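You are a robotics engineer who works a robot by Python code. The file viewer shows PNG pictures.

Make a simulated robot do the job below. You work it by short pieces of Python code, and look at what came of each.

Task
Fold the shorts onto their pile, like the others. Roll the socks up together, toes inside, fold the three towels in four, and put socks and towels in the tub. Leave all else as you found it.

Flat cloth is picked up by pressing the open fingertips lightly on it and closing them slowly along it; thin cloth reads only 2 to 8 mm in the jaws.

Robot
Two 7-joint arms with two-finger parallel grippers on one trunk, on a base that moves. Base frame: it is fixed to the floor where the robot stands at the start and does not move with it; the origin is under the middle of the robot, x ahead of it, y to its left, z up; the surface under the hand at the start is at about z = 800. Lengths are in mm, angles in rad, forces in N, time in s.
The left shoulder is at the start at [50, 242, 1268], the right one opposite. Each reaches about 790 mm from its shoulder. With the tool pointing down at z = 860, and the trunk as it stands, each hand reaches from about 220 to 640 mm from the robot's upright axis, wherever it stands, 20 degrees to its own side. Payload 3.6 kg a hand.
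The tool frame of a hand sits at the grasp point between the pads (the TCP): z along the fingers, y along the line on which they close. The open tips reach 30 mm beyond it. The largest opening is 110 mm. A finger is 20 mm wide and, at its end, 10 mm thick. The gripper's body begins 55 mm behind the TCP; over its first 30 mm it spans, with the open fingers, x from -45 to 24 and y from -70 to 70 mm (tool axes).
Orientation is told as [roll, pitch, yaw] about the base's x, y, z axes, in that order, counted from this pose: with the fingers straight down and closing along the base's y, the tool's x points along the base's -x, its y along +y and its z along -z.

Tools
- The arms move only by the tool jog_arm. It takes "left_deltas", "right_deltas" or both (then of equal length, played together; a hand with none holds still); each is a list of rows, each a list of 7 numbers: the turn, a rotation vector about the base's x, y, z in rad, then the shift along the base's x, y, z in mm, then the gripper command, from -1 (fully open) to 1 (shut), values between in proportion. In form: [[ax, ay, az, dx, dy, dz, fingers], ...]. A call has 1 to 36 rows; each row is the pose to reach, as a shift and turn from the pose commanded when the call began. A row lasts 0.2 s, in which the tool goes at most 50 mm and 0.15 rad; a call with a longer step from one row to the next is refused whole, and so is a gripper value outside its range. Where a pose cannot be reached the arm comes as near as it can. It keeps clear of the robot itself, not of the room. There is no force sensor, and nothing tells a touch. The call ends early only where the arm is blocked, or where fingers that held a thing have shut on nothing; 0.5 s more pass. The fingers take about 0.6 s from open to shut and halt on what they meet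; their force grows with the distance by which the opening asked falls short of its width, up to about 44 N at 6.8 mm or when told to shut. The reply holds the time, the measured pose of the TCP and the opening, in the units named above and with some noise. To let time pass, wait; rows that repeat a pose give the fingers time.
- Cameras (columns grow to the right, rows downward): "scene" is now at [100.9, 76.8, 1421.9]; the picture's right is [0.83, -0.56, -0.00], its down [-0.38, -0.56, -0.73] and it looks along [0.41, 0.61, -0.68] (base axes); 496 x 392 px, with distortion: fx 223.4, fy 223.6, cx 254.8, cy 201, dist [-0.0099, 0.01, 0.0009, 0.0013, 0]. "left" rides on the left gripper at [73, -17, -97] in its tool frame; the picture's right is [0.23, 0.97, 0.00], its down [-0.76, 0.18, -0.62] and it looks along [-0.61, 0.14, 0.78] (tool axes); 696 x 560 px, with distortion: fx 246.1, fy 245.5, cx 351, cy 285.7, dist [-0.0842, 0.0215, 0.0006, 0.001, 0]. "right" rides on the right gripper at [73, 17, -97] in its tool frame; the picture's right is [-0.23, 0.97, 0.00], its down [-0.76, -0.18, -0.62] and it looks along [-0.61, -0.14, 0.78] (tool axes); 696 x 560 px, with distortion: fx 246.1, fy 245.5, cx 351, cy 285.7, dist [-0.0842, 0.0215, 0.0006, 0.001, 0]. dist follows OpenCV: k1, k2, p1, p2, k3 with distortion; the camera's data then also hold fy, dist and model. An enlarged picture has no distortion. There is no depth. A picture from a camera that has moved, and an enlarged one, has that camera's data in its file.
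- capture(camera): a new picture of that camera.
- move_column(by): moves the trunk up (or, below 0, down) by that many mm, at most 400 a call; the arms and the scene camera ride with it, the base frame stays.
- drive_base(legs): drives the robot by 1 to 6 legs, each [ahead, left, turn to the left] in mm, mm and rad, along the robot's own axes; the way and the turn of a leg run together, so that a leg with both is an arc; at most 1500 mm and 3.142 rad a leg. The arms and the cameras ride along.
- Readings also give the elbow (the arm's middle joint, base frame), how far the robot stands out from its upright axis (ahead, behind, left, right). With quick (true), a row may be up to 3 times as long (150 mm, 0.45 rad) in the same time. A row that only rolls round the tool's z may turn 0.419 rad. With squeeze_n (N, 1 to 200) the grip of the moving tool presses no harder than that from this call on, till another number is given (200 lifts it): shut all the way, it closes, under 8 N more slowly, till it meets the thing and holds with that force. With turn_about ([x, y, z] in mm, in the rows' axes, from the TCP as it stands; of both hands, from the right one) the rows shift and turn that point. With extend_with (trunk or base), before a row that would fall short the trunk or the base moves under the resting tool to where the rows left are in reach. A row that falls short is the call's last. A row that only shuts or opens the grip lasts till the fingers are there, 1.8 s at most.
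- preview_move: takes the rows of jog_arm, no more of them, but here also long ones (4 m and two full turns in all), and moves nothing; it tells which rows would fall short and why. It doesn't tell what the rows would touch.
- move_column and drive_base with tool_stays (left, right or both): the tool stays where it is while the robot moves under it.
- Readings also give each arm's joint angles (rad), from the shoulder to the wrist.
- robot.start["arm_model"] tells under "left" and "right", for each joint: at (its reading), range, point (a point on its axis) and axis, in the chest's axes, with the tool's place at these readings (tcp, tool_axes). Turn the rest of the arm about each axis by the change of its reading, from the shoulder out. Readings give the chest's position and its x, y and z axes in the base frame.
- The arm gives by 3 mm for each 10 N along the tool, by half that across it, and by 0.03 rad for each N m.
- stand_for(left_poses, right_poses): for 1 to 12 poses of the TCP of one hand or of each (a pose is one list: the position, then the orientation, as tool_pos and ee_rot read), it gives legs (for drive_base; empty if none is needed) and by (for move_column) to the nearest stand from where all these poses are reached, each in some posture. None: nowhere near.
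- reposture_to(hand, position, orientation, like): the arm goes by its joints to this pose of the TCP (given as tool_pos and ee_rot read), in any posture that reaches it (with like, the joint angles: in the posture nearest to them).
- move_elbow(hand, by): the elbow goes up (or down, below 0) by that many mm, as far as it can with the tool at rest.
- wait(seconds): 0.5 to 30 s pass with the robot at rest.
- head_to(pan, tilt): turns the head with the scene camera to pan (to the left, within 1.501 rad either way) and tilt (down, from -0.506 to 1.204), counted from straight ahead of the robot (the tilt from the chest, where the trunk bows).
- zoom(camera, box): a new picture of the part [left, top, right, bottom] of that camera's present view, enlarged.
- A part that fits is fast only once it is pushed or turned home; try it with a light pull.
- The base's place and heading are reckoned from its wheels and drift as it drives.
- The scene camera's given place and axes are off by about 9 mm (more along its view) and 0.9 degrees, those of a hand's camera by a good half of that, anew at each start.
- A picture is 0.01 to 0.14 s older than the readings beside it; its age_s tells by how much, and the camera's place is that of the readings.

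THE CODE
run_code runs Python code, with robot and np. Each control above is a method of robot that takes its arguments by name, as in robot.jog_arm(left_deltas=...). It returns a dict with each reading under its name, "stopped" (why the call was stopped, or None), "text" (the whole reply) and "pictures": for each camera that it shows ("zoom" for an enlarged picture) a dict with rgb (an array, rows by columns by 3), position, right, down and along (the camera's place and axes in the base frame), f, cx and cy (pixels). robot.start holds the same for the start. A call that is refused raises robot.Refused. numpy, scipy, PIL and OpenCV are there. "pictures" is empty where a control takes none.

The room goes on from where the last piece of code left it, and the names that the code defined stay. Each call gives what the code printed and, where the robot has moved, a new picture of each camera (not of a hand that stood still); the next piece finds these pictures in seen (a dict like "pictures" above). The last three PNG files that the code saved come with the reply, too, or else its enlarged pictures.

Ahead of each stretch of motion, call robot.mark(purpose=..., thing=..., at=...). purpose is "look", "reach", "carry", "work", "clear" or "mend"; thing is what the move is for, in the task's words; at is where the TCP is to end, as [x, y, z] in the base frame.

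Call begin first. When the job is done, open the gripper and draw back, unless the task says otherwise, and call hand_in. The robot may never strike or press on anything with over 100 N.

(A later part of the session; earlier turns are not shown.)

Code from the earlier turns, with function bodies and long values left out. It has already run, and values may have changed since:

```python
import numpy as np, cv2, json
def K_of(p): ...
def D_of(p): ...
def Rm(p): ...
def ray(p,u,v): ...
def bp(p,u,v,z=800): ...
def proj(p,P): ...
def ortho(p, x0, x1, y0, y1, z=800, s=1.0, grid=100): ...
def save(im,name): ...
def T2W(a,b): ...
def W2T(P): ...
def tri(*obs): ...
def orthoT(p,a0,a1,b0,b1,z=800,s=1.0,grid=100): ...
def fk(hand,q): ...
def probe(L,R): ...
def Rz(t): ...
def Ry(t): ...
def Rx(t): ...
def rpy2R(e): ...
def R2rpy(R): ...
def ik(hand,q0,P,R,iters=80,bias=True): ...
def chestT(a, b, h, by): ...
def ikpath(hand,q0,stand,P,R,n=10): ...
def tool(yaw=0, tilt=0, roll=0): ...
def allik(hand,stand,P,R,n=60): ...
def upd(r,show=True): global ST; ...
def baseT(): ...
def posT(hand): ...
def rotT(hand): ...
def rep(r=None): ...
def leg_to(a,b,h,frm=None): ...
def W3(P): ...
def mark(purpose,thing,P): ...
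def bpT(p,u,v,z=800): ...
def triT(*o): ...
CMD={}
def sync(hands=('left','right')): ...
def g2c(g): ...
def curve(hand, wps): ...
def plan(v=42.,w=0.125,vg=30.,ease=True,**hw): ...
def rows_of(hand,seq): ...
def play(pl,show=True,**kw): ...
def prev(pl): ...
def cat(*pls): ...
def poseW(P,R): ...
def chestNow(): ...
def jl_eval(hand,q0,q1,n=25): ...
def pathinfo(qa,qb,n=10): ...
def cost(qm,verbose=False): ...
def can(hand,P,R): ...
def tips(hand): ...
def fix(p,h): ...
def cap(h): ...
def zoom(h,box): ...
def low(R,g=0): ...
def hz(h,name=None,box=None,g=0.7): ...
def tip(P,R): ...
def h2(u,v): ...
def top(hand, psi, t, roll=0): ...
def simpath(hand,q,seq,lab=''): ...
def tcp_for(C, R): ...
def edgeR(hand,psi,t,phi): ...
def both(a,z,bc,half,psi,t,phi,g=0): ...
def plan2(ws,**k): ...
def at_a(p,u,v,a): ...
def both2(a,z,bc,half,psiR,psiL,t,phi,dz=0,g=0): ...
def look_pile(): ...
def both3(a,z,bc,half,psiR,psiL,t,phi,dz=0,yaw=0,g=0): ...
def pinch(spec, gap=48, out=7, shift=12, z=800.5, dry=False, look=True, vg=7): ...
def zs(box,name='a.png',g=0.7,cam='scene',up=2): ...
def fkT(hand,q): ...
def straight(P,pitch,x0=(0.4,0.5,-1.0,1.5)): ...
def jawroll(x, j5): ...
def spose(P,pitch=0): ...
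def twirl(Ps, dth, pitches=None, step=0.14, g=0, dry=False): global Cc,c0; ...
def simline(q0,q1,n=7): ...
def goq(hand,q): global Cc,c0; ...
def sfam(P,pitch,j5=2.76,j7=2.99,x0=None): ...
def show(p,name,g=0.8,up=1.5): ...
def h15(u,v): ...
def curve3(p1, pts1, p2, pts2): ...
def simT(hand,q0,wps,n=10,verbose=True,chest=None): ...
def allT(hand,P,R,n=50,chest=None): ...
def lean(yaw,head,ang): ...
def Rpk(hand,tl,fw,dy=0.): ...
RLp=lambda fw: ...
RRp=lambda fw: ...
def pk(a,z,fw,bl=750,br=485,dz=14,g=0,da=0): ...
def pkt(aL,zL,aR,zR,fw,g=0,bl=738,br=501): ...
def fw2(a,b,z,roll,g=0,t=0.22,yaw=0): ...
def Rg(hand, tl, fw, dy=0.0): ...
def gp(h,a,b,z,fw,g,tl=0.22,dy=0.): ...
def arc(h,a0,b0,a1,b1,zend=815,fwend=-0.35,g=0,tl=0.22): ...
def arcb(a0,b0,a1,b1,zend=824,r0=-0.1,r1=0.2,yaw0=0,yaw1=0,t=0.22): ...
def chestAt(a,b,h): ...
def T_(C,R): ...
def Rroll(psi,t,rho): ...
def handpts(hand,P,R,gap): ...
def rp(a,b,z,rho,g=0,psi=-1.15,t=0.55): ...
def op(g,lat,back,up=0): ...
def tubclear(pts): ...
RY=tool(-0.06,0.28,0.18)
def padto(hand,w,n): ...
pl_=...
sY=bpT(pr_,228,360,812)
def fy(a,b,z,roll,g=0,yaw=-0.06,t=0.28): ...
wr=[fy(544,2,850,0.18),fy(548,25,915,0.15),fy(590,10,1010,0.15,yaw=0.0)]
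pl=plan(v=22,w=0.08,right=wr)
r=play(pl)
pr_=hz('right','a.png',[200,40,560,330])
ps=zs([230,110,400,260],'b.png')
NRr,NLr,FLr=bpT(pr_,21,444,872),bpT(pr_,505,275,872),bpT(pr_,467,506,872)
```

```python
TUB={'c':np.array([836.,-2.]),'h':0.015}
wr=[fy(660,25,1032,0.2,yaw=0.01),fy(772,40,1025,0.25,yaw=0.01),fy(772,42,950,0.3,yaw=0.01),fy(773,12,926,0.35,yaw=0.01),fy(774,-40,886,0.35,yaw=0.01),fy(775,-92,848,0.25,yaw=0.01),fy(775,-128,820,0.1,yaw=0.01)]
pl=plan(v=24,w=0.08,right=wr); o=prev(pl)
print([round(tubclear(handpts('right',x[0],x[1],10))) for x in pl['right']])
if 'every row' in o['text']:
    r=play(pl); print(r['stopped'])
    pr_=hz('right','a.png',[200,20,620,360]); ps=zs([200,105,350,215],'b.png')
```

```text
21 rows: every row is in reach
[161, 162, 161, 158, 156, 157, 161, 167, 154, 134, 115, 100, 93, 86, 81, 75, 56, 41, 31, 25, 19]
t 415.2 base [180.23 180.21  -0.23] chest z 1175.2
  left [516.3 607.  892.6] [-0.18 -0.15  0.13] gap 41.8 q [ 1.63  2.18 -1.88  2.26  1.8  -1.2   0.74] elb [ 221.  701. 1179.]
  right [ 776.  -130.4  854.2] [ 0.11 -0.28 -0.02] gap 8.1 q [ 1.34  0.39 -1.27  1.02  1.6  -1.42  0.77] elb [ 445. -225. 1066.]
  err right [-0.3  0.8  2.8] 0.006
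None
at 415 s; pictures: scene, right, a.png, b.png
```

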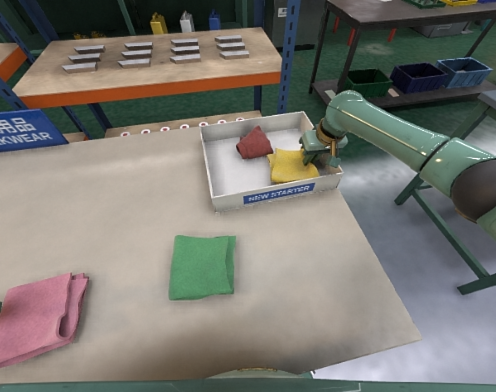

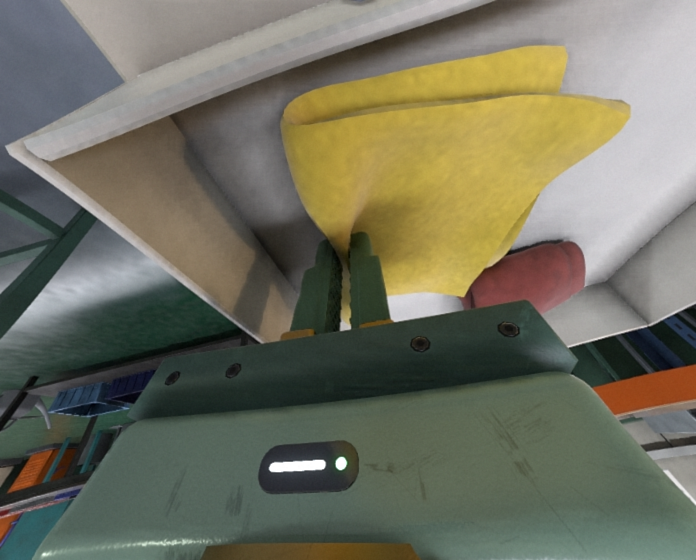

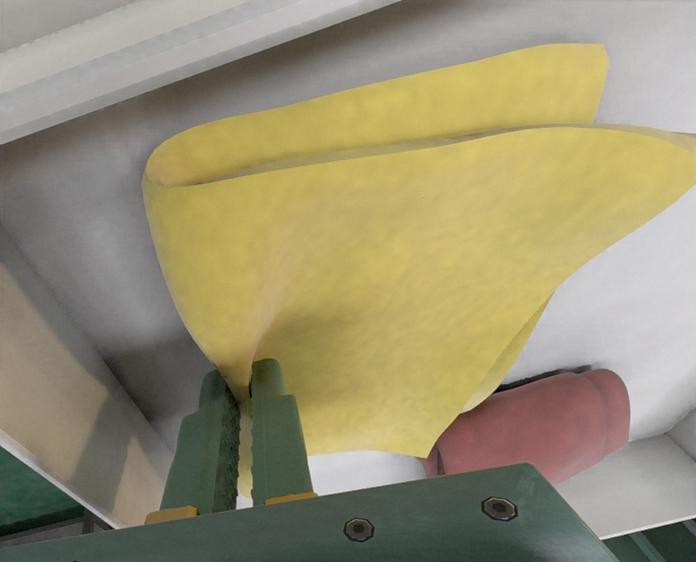

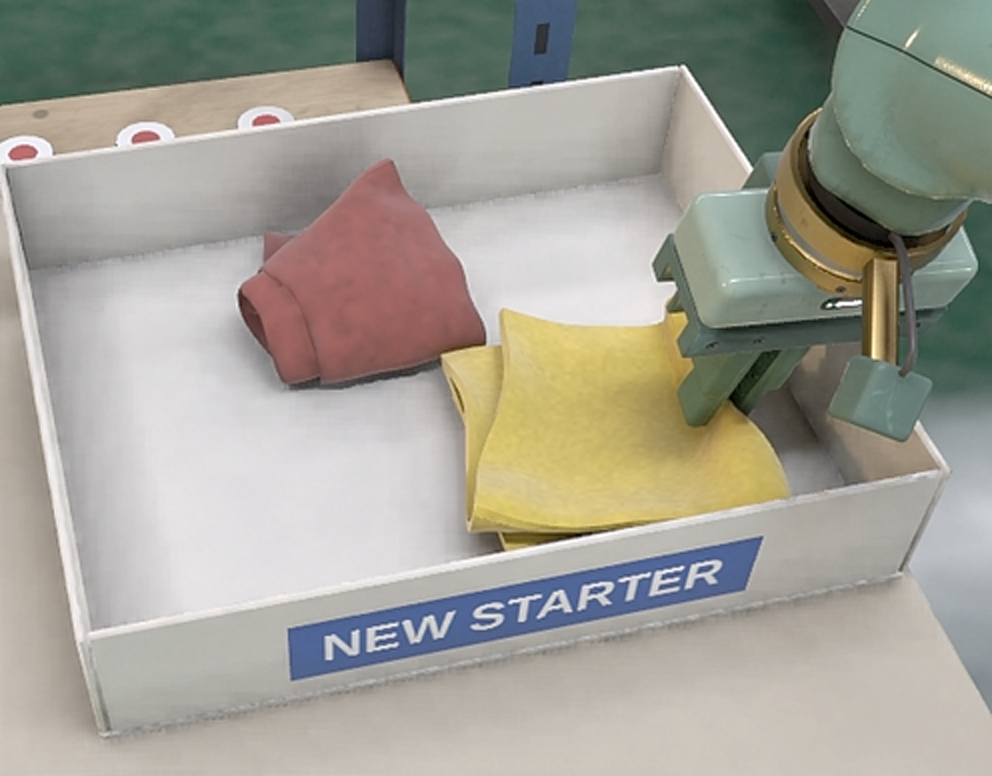

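```python
p0=plan(v=8,vg=10,ease=False,right=[fy(775,-128,826,0.1,0,yaw=0.01),fy(775,-132,828,0.1,34,yaw=0.01)])
mark('clear','yellow towel',[775,-130,950])
r=play(p0,show=False)
wr=[fy(773,-134,865,0.1,36,yaw=0.01),fy(740,-150,930,0.1,40,yaw=0.01)]
pl=plan(v=20,w=0.08,right=wr); o=prev(pl)
r=play(pl); print(r['stopped'])
pr_=hz('right','a.png',[240,80,560,340]); ps=zs([200,105,350,215],'b.png')
```

```text
7 rows: every row is in reach
t 418.5 base [180.23 180.21  -0.23] chest z 1175.3
  left [516.6 606.6 892.7] [-0.18 -0.15  0.13] gap 41.8 q [ 1.63  2.18 -1.88  2.26  1.8  -1.2   0.74] elb [ 222.  701. 1179.]
  right [ 741.  -152.8  961.5] [ 0.1  -0.28 -0.02] gap 39.7 q [ 1.49  0.59 -1.27  1.35  1.8  -1.67  1.  ] elb [ 421. -280. 1116.]
  err right [-0.4  0.3  0.1] 0.006
None
at 418 s; pictures: scene, right, a.png, b.png
```

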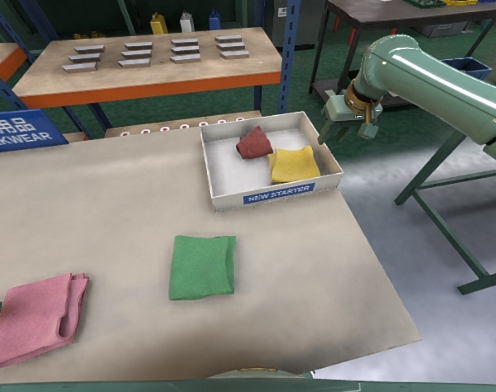

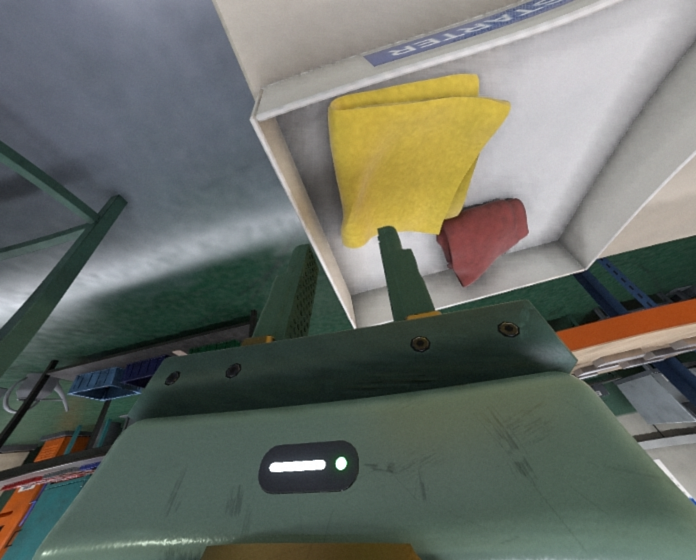

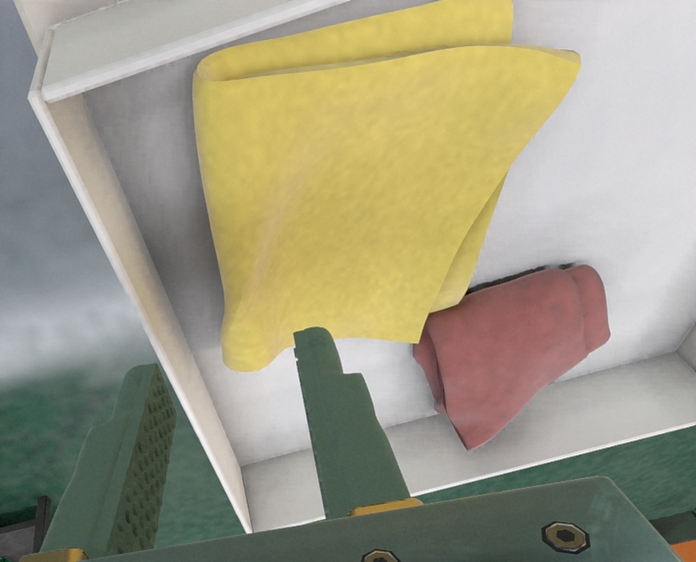

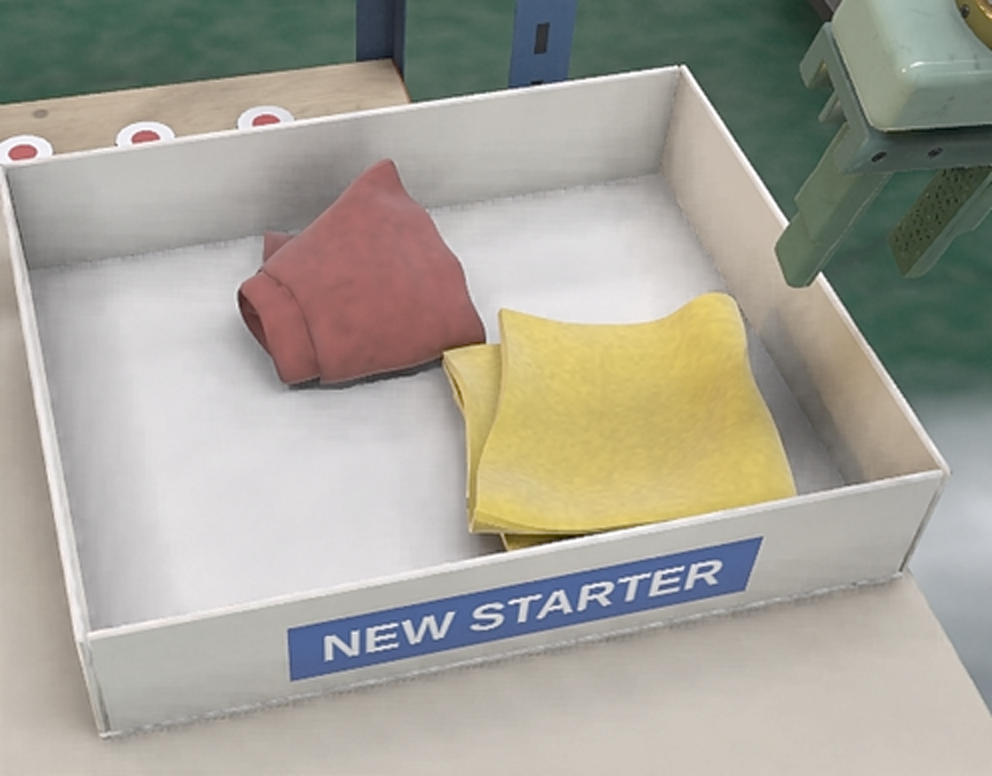

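```python
cr=cap('right')
print('top near',triT((ps,*h2(470,528)),(pr_,580,58)))
print('bottom near',triT((ps,*h2(505,545)),(cr,477,74)),bpT(cr,477,74,810))
print('L4 far',triT((ps,*h2(501,310)),(pr_,418,343)))
print('L3 far',triT((ps,*h2(444,354)),(pr_,462,301)))
print('spine far',triT((ps,*h2(715,295)),(pr_,245,371)))
print('spine near',bpT(pr_,194,72,815))
print('tub',bpT(ps,*h2(85,637),872),bpT(ps,*h2(683,67),872),bpT(ps,*h2(948,468),872))
ps2=zs([255,135,330,190],'b.png')
```

```text
top near (array([732.9,   4. , 828.9]), array([5.4, 5.4]))
bottom near (array([720. , -14.3, 814.4]), array([4.4, 4.4])) [717.2 -14.8 810. ]
L4 far (array([856.7, -48.6, 834.1]), array([4.6, 4.6]))
L3 far (array([848.2, -18.3, 819.7]), array([4.3, 4.3]))
spine far (array([ 837.9, -149.4,  838.1]), array([4.3, 4.3]))
spine near [ 708.7 -136.5  815. ]
tub [673.8 168.2 872. ] [ 963.3 -175.2  872. ] [ 676.5 -179.2  872. ]
at 418 s; pictures: b.png
```

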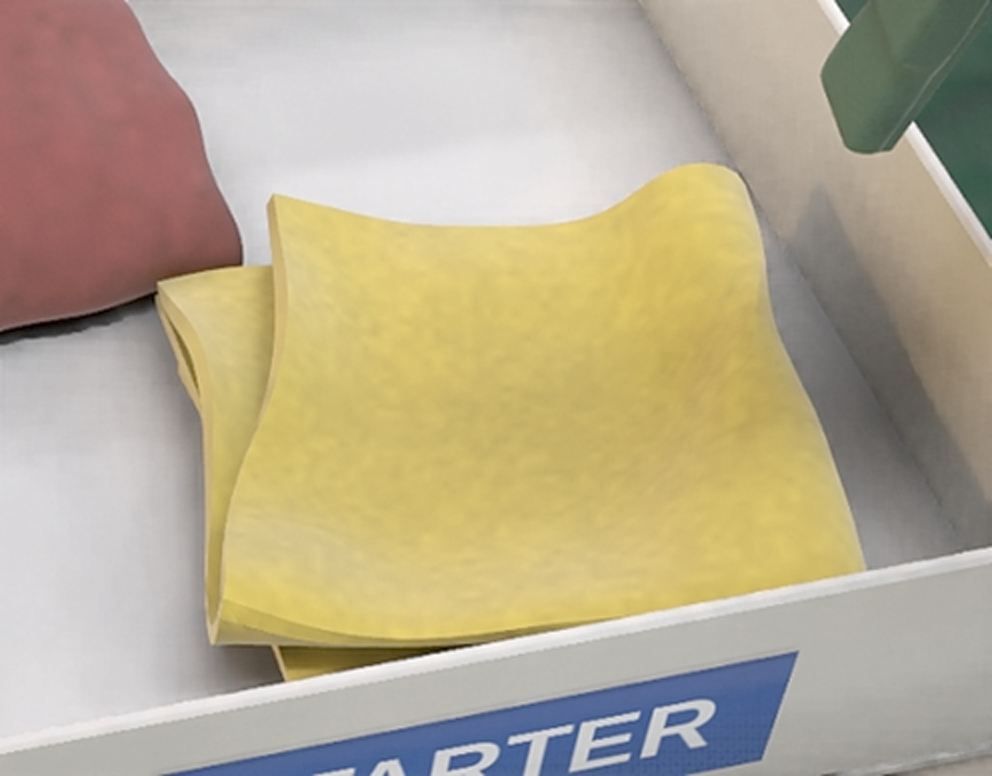

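```python
RP=tool(0.11,0.15,-0.18)
mark('reach','pink towel',[524,590,835])
r=pinch({'left':(np.array([522.,615.5]),np.array([0.11,-0.994]),RP)},gap=44,out=8,shift=15,z=804)
```

```text
5 rows: every row is in reach
t 420.0 base [180.23 180.21  -0.23] chest z 1176.2
  left [528.3 608.6 837.8] [-0.18 -0.15  0.14] gap 44.9 q [ 1.68  2.07 -2.1   2.14  1.64 -1.02  0.72] elb [ 253.  708. 1164.]
  right [ 741.  -152.7  961.4] [ 0.1  -0.28 -0.02] gap 39.7 q [ 1.49  0.58 -1.27  1.35  1.8  -1.66  0.99] elb [ 421. -279. 1117.]
  err left [0.  0.8 3.1] 0.002
t 421.8 base [180.23 180.21  -0.23] chest z 1176.2
  left [531.1 594.2 842. ] [-0.18 -0.16  0.14] gap 7.8 q [ 1.67  2.05 -2.09  2.19  1.59 -1.02  0.8 ] elb [ 258.  709. 1165.]
  right [ 740.7 -152.9  961.4] [ 0.1  -0.28 -0.02] gap 39.7 q [ 1.49  0.58 -1.27  1.35  1.8  -1.66  0.99] elb [ 421. -279. 1117.]
  err left [1.1 1.4 6.8] 0.017
at 422 s; pictures: scene, left, left_z.png
```

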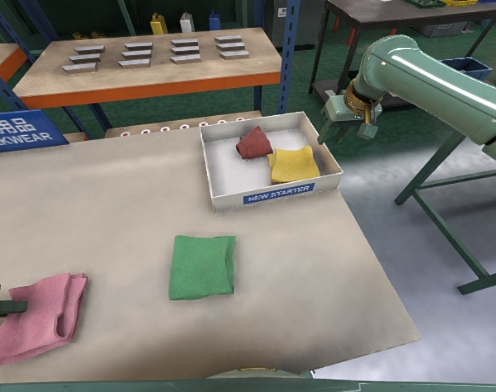

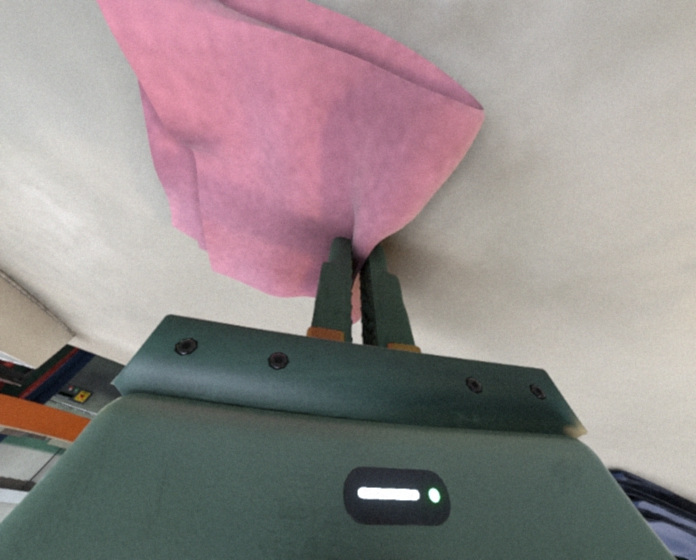

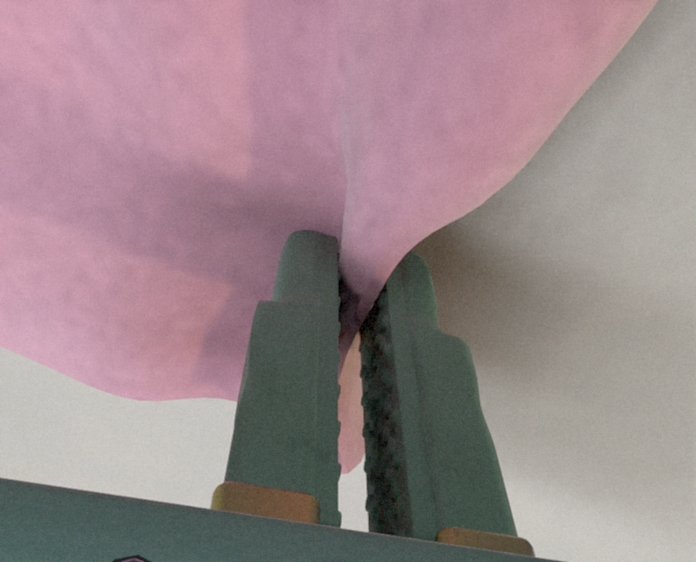

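```python
def fp(a,b,z,roll,g=0,yaw=0.11,t=0.15): return fw2(a,b,z,roll,g,t,yaw)
wl=[fp(526,580,850,-0.18),fp(535,555,915,-0.15),fp(620,470,1000,-0.15,yaw=0.04)]
Rrest=tool(-0.1,0.28,0.1)
wr=[(np.array([700,-175,975.]),CMD['right'][1],44),(np.array([620,-220,985.]),Rrest,50),(np.array([500,-270,990.]),Rrest,60)]
pl=plan(v=26,w=0.08,left=wl,right=wr); o=prev(pl)
if 'every row' in o['text']:
    mark('carry','pink towel',[770,120,840])
    r=play(pl); print(r['stopped'])
    pl_=hz('left','a.png',[180,40,540,330]); ps=zs([0,130,170,290],'b.png')
```

```text
13 rows: every row is in reach
t 424.9 base [180.23 180.21  -0.23] chest z 1175.7
  left [ 625.   475.4 1031.3] [-0.15 -0.15  0.06] gap 7.5 q [ 1.56  1.64 -1.24  2.27  2.21 -1.78  1.48] elb [ 388.  702. 1181.]
  right [ 500.1 -269.6  990.5] [ 0.1  -0.28 -0.13] gap 59.7 q [ 1.38  1.48 -1.21  2.18  1.95 -1.57  1.04] elb [ 174. -382. 1164.]
  err left [-0.2  0.5  0.5] 0.002
  err right [0.1 0.4 0.5] 0.005
None
at 425 s; pictures: scene, right, left, a.png, b.png
```

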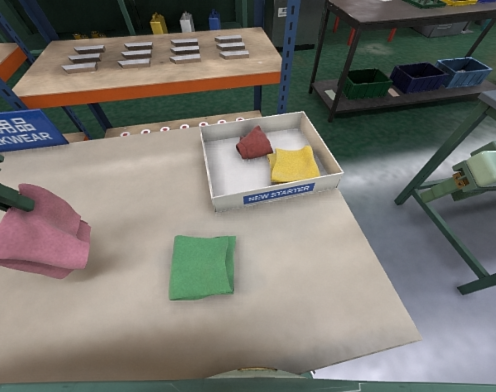

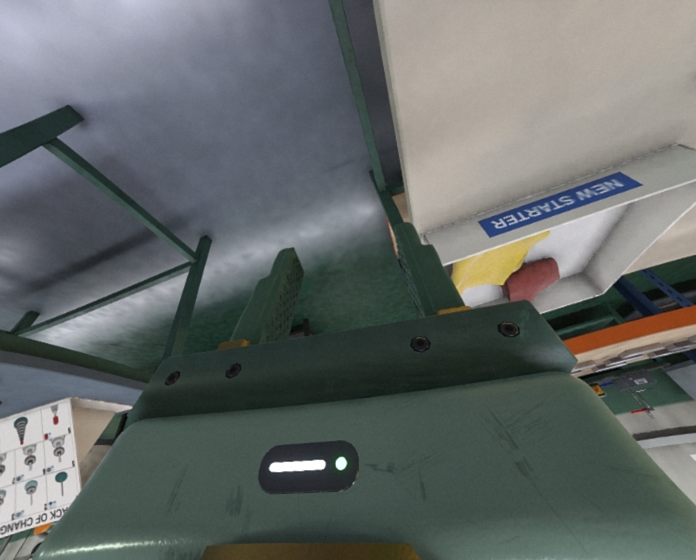

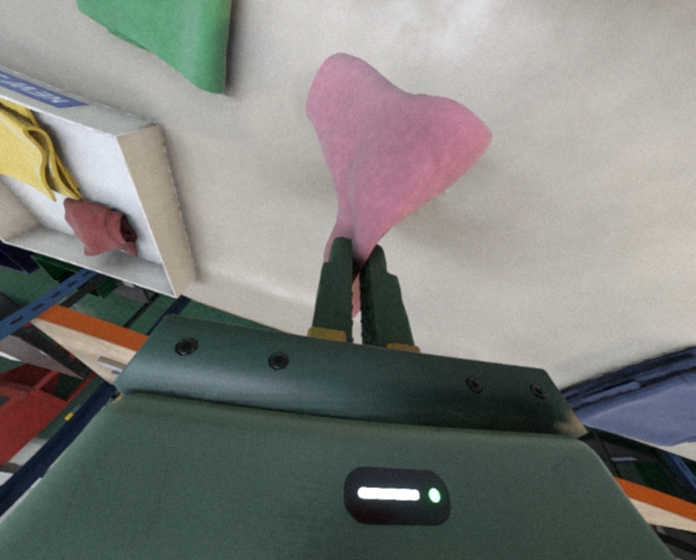

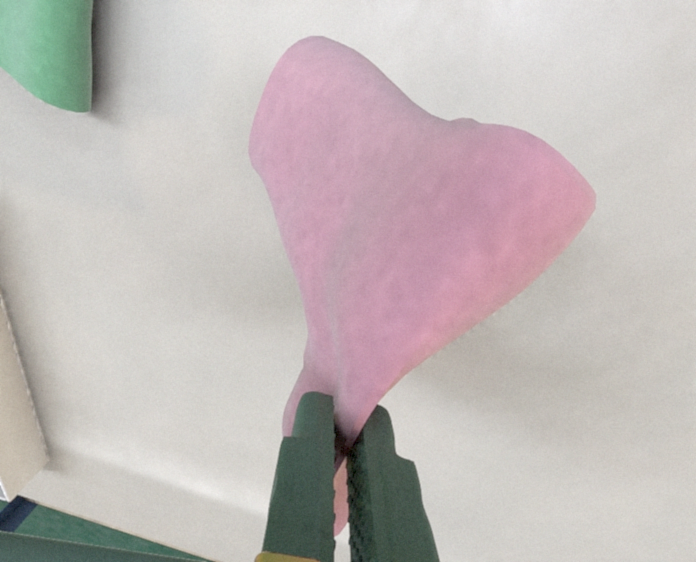

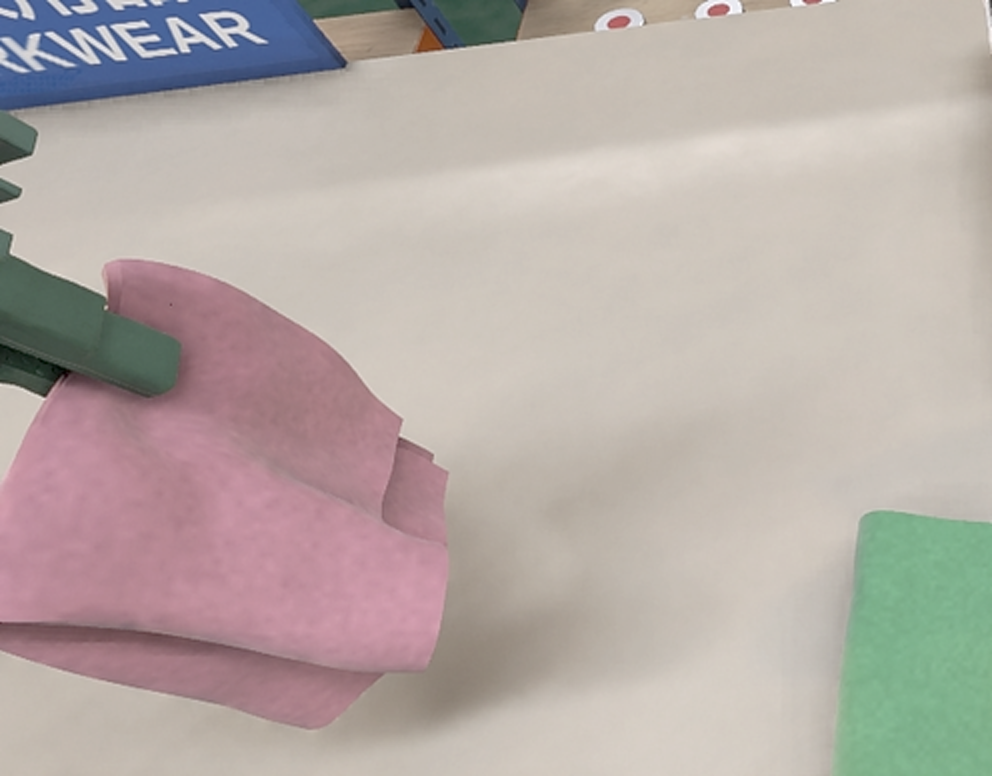

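```python
ya=0.02
wl=[fp(720,250,1035,-0.2,yaw=ya),fp(780,20,1030,-0.35,yaw=ya),fp(782,-15,985,-0.45,yaw=ya),fp(782,-5,958,-0.45,yaw=ya),fp(783,25,930,-0.45,yaw=ya),fp(783,60,898,-0.4,yaw=ya),fp(783,95,863,-0.3,yaw=ya),fp(783,118,838,-0.18,yaw=ya),fp(783,128,827,-0.1,yaw=ya)]
pl=plan(v=26,w=0.08,left=wl); o=prev(pl)
print([round(tubclear(handpts('left',x[0],x[1],10))) for x in pl['left']])
if 'every row' in o['text']:
    r=play(pl); print(r['stopped'])
    pl_=hz('left','a.png',[100,20,520,360]); ps=zs([195,105,345,215],'b.png')
```

```text
31 rows: every row is in reach
[301, 284, 268, 252, 237, 223, 209, 197, 186, 177, 170, 165, 160, 159, 160, 166, 174, 175, 175, 165, 147, 127, 112, 104, 95, 76, 61, 43, 27, 16, 14]
t 434.1 base [180.23 180.21  -0.23] chest z 1176.2
  left [788.5 131.2 858.6] [-0.1  -0.15  0.04] gap 7.0 q [ 1.39  0.3  -1.41  1.18  1.63 -1.61  1.63] elb [ 606.  393. 1076.]
  right [ 500.2 -270.   990.4] [ 0.1  -0.28 -0.13] gap 59.7 q [ 1.38  1.48 -1.21  2.18  1.95 -1.57  1.04] elb [ 174. -382. 1164.]
  err left [0.2 0.  0.6] 0.002
None
at 434 s; pictures: scene, left, a.png, b.png
```

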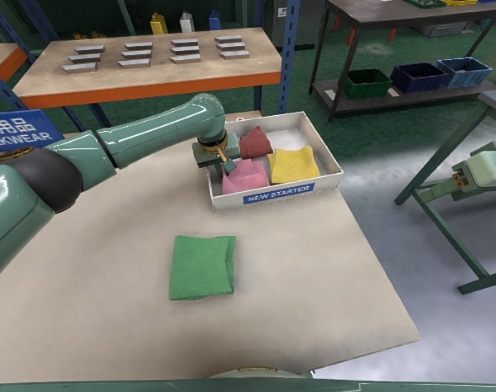

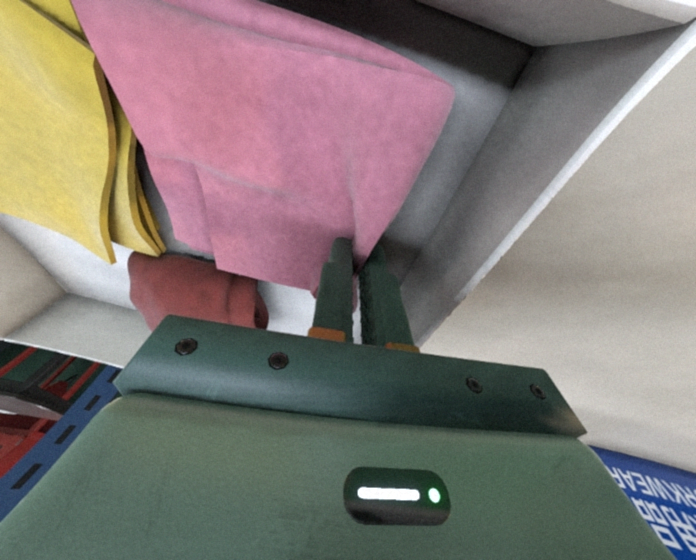

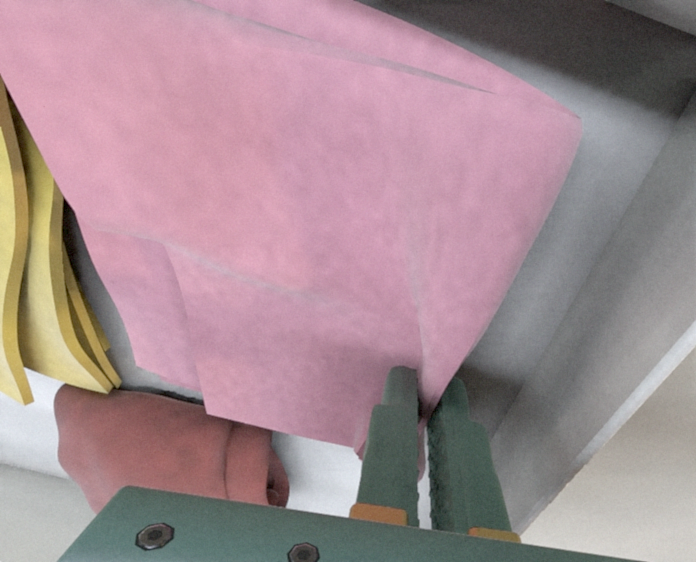

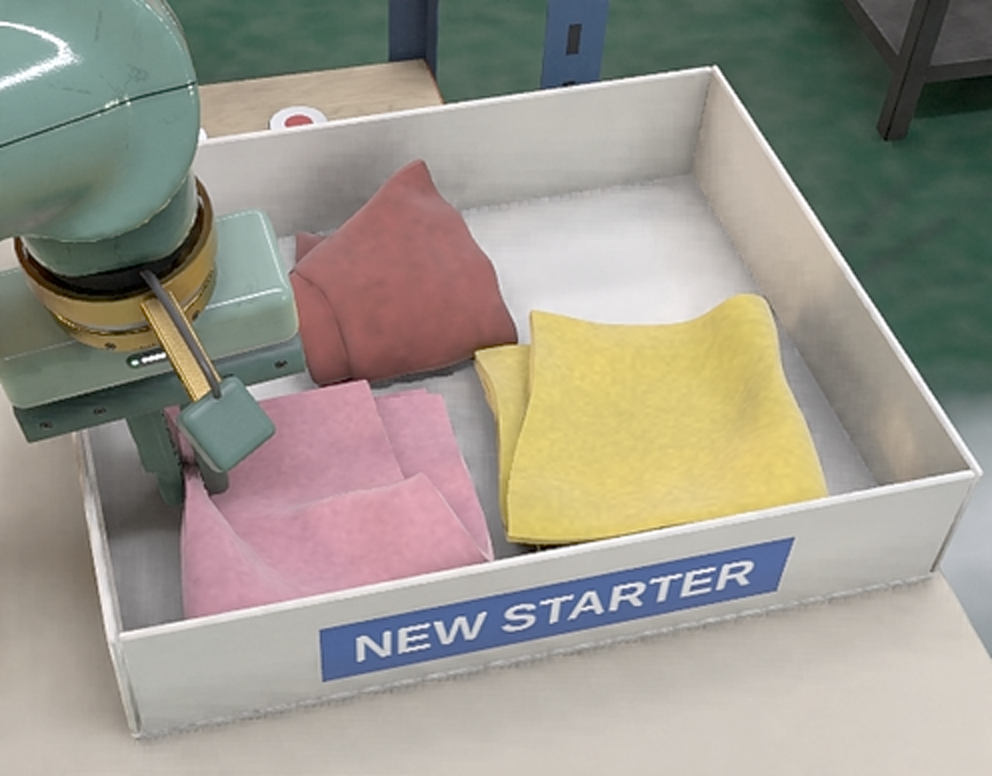

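```python
p0=plan(v=8,w=0.06,left=[fp(785,136,827,-0.1,0,yaw=-0.04)])
r=play(p0,show=False)
p0=plan(v=8,vg=10,ease=False,left=[fp(785,137,829,-0.08,30,yaw=-0.04)])
print([round(tubclear(handpts('left',*x))) for x in p0['left']])
mark('clear','pink towel',[770,150,960])
r=play(p0,show=False)
wl=[fp(784,135,870,-0.08,32,yaw=-0.04),fp(760,150,935,-0.1,40,yaw=-0.04)]
pl=plan(v=20,w=0.08,left=wl); o=prev(pl)
r=play(pl); print(r['stopped'])
pl_=hz('left','a.png',[140,60,460,330]); ps=zs([195,105,345,215],'b.png')
```

```text
[7, 3, 0, 0]
7 rows: every row is in reach
t 437.8 base [180.23 180.21  -0.23] chest z 1176.2
  left [764.9 153.4 966.6] [-0.1  -0.15 -0.02] gap 40.0 q [ 1.57  0.44 -1.39  1.46  1.89 -1.84  1.79] elb [ 617.  436. 1131.]
  right [ 500.2 -270.   990.3] [ 0.1  -0.28 -0.13] gap 59.7 q [ 1.38  1.48 -1.21  2.18  1.95 -1.57  1.04] elb [ 174. -382. 1164.]
  err left [-0.6  0.5  0.6] 0.005
None
at 438 s; pictures: scene, left, a.png, b.png
```

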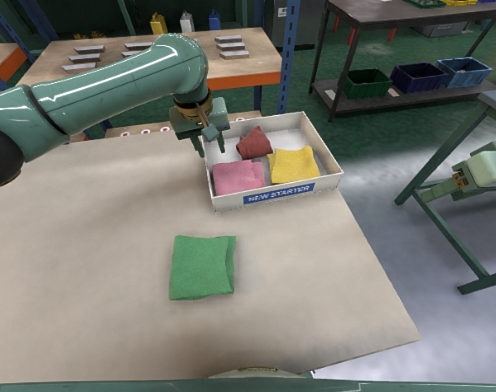

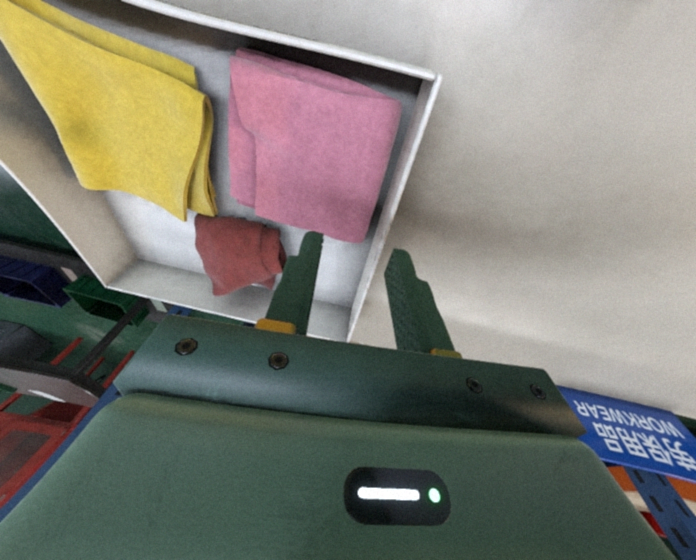

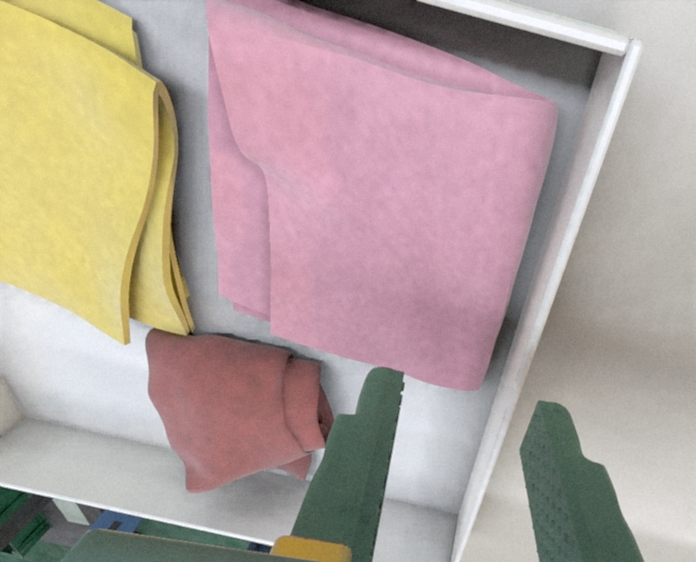

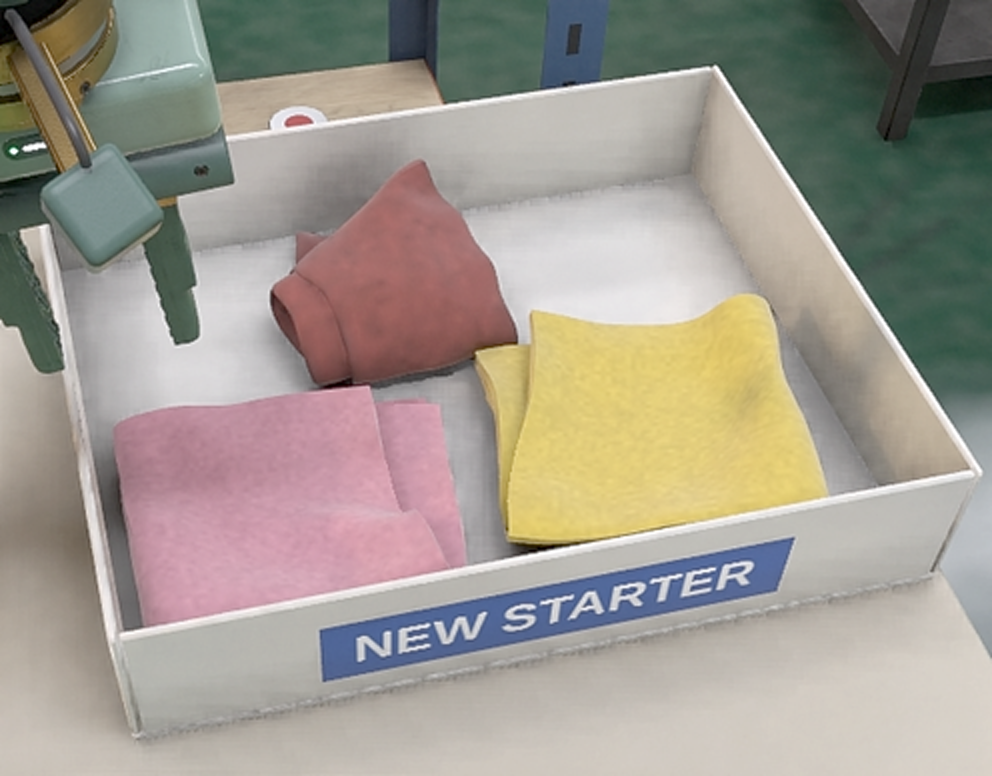

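```python
RG=tool(-0.13,0.12,-0.18)
wl=[(np.array([660,235,955.]),tool(-0.08,0.14,-0.14),44),(tcp_for(np.array([572,272,860.]),RG),RG,44)]
pl=plan(v=36,w=0.1,left=wl); o=prev(pl)
if 'every row' in o['text']:
    mark('reach','green towel',wl[-1][0])
    r=play(pl)
    pl_=hz('left','b.png',[140,20,500,330])
```

```text
8 rows: every row is in reach
t 439.7 base [180.23 180.21  -0.23] chest z 1176.2
  left [578.3 277.7 891.1] [-0.18 -0.12 -0.11] gap 42.9 q [ 1.28  1.01 -1.46  2.36  1.6  -1.63  1.96] elb [ 535.  602. 1094.]
  right [ 500.2 -269.7  990.6] [ 0.1  -0.28 -0.13] gap 59.7 q [ 1.38  1.48 -1.21  2.18  1.95 -1.57  1.04] elb [ 174. -382. 1164.]
  err left [-0.7  1.   0.6] 0.004
at 440 s; pictures: scene, left, b.png
```

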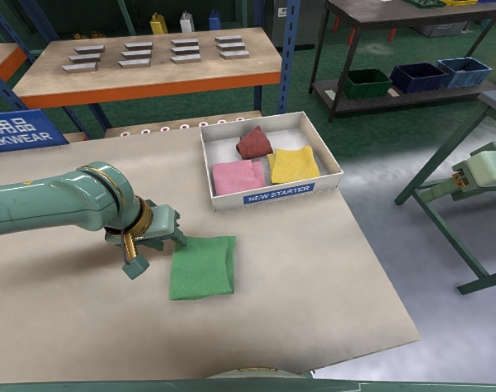

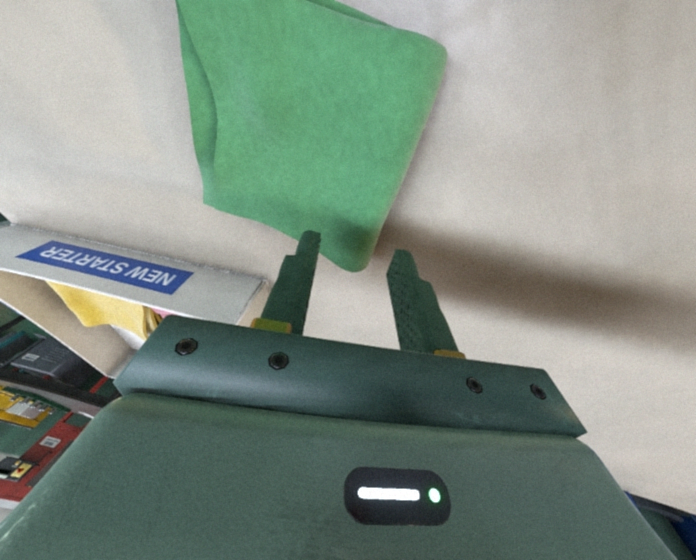

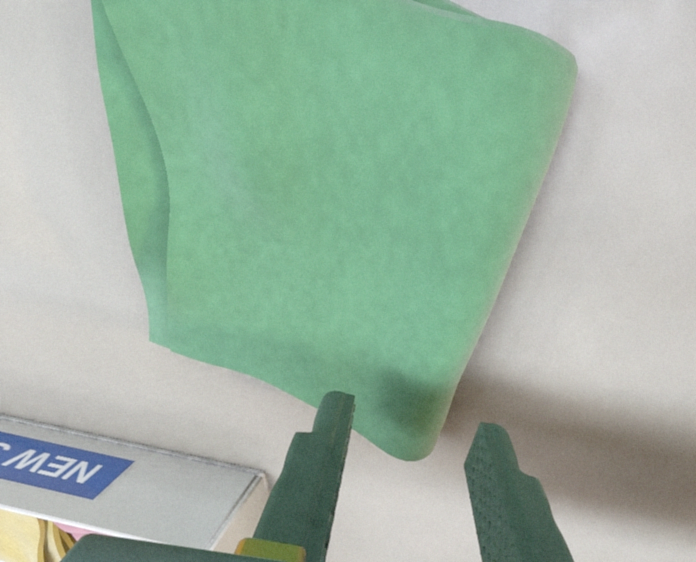

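```python
S=[bpT(pl_,*uv,z) for uv,z in (((577,62),808),((530,215),810),((485,320),812),((432,455),818))]
for s_ in S: print(s_)
print('free far',bpT(pl_,150,341,812))
bS=np.interp(562,[s_[0] for s_ in S],[s_[1] for s_ in S]); print(bS)
r=pinch({'left':(np.array([562.,bS]),np.array([-0.13,-0.991]),RG)},gap=44,out=8,shift=15,z=804)
```

```text
[483.5 297.9 808. ]
[520.1 296.1 810. ]
[556.6 289.5 812. ]
[625.1 279.1 818. ]
free far [595.7 131.6 812. ]
288.68014598540145
4 rows: every row is in reach
t 440.8 base [180.23 180.21  -0.23] chest z 1176.4
  left [566.9 280.3 837.7] [-0.18 -0.12 -0.11] gap 42.9 q [ 1.13  1.   -1.5   2.32  1.38 -1.52  1.92] elb [ 522.  602. 1066.]
  right [ 499.9 -269.6  990.8] [ 0.1  -0.28 -0.13] gap 59.7 q [ 1.38  1.48 -1.21  2.18  1.95 -1.57  1.04] elb [ 174. -382. 1164.]
  err left [-0.3  0.8  3.2] 0.003
t 442.6 base [180.23 180.21  -0.23] chest z 1176.3
  left [565.4 266.2 840. ] [-0.19 -0.12 -0.11] gap 11.3 q [ 1.14  0.95 -1.5   2.31  1.4  -1.55  1.96] elb [ 531.  590. 1062.]
  right [ 499.7 -269.4  990.6] [ 0.1  -0.28 -0.13] gap 59.7 q [ 1.38  1.48 -1.21  2.18  1.95 -1.57  1.04] elb [ 174. -382. 1164.]
  err left [0.2 1.6 5. ] 0.005
at 443 s; pictures: scene, left, left_z.png
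```

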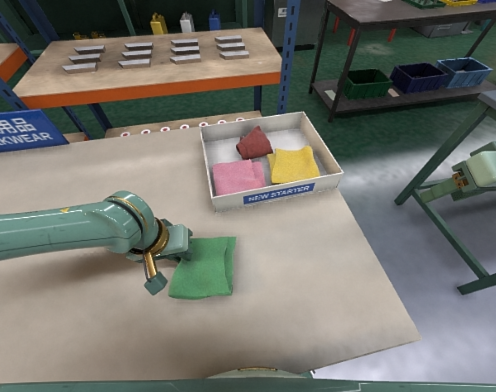

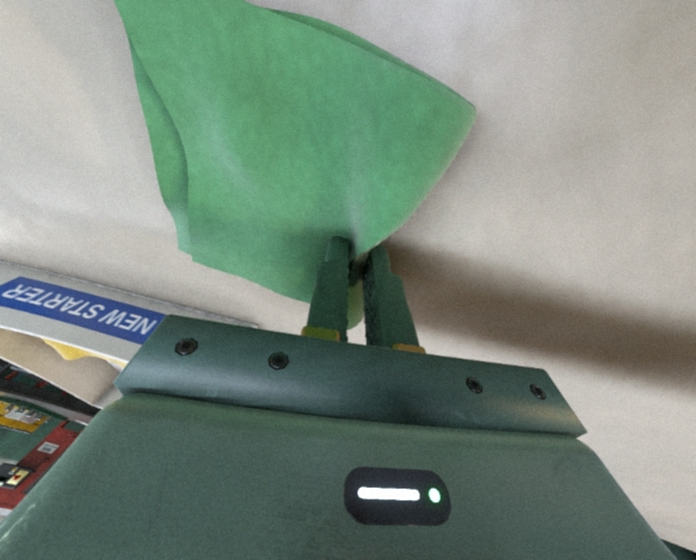

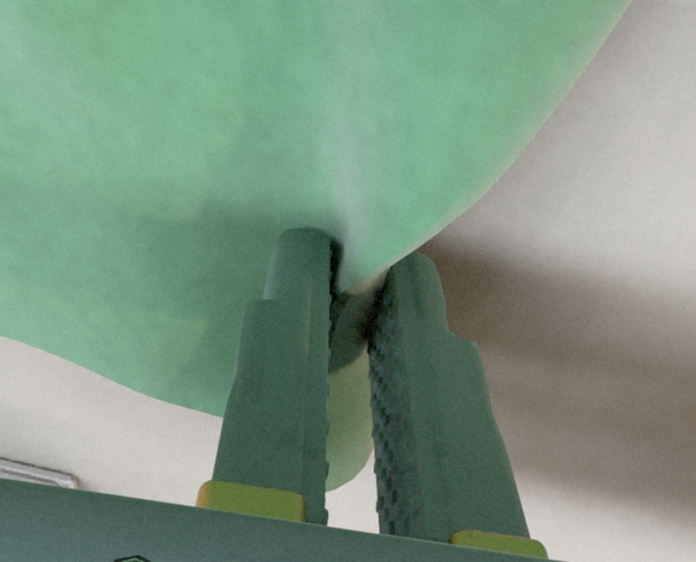

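```python
def fg(a,b,z,roll,g=0,yaw=-0.13,t=0.12): return fw2(a,b,z,roll,g,t,yaw)
wl=[fg(563,250,850,-0.18),fg(572,225,920,-0.18),fg(610,195,1020,-0.2,yaw=-0.05,t=0.14)]
pl=plan(v=24,w=0.08,left=wl); o=prev(pl)
if 'every row' in o['text']:
    mark('carry','green towel',[783,130,880])
    r=play(pl); print(r['stopped'])
    pl_=hz('left','a.png',[180,40,540,330]); ps=zs([120,110,300,290],'b.png')
```

```text
11 rows: every row is in reach
t 445.3 base [180.23 180.21  -0.23] chest z 1176.2
  left [ 615.5  201.4 1051.1] [-0.2  -0.13 -0.03] gap 9.0 q [ 1.76  0.74 -1.39  2.17  2.16 -1.87  2.23] elb [ 595.  524. 1187.]
  right [ 500.  -269.5  990.4] [ 0.1  -0.28 -0.13] gap 59.7 q [ 1.38  1.48 -1.21  2.18  1.95 -1.57  1.04] elb [ 174. -382. 1164.]
  err left [-0.5  0.5  0.6] 0.007
None
at 446 s; pictures: scene, left, a.png, b.png
```

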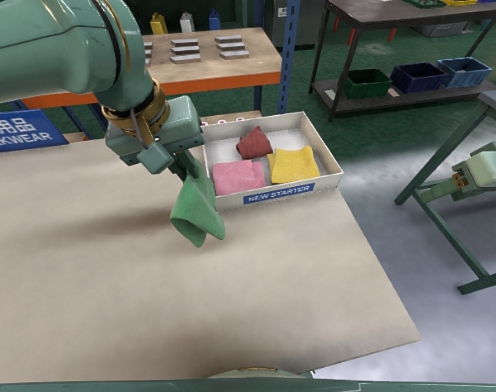

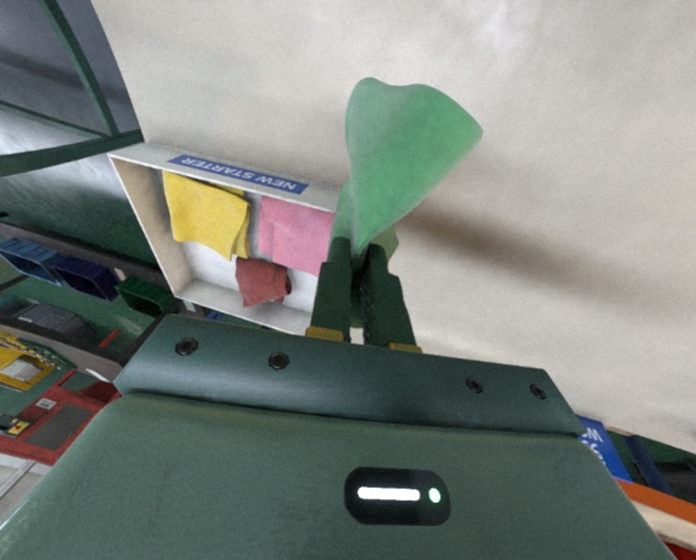

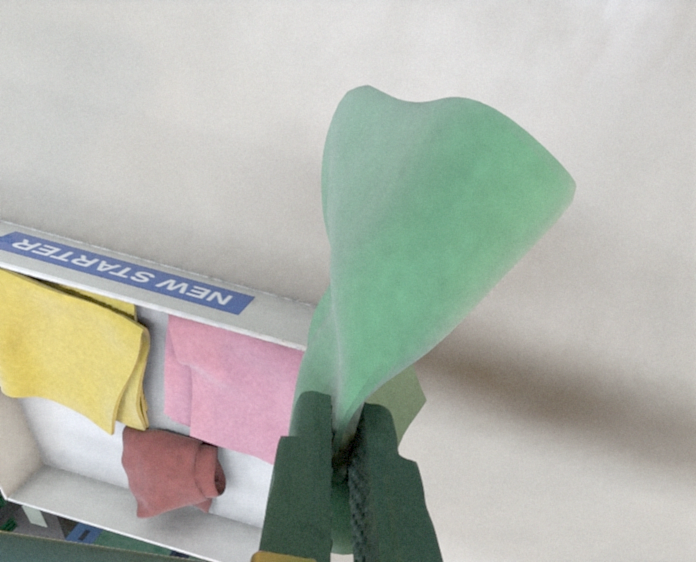

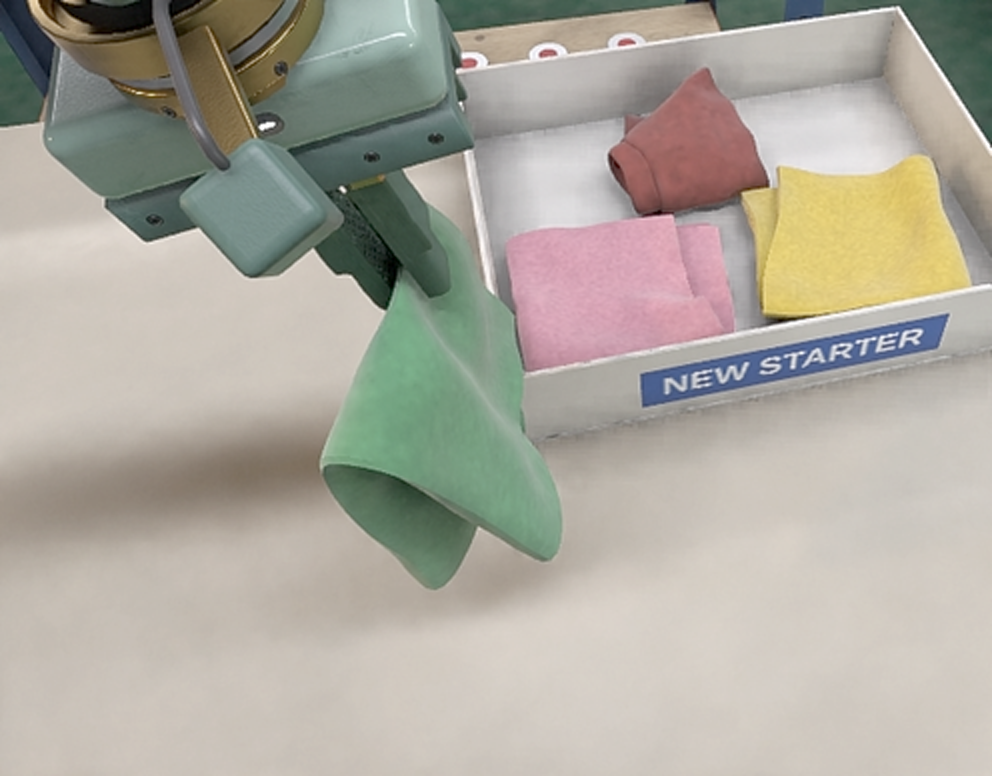

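```python
ya=0.0
wl=[fg(690,110,1038,-0.3,yaw=ya,t=0.16),fg(778,-30,1030,-0.45,yaw=ya,t=0.18),fg(780,-50,980,-0.5,yaw=ya,t=0.18),fg(780,-30,958,-0.5,yaw=ya,t=0.17),fg(781,10,935,-0.48,yaw=ya,t=0.16),fg(782,55,905,-0.42,yaw=ya,t=0.14),fg(783,92,876,-0.32,yaw=ya,t=0.13),fg(783,116,856,-0.22,yaw=ya),fg(783,128,846,-0.15,yaw=-0.03)]
pl=plan(v=24,w=0.08,left=wl); o=prev(pl)
print([round(tubclear(handpts('left',x[0],x[1],10))) for x in pl['left']])
if 'every row' in o['text']:
    r=play(pl); print(r['stopped'])
    pl_=hz('left','a.png',[100,20,520,360]); ps=zs([195,105,345,215],'b.png')
```

```text
25 rows: every row is in reach
[157, 158, 160, 161, 161, 162, 162, 164, 166, 168, 171, 173, 163, 145, 127, 116, 108, 102, 97, 85, 73, 56, 34, 18, 14]
t 453.6 base [180.23 180.21  -0.23] chest z 1174.8
  left [789.3 132.2 877.3] [-0.15 -0.12 -0.01] gap 8.4 q [ 1.4   0.33 -1.36  1.2   1.7  -1.62  1.56] elb [ 608.  402. 1080.]
  right [ 500.  -269.8  990.2] [ 0.1  -0.28 -0.13] gap 59.7 q [ 1.38  1.48 -1.21  2.18  1.95 -1.57  1.04] elb [ 174. -383. 1163.]
  err left [-0.2 -0.2  0.7] 0.005
None
at 454 s; pictures: scene, left, a.png, b.png
```

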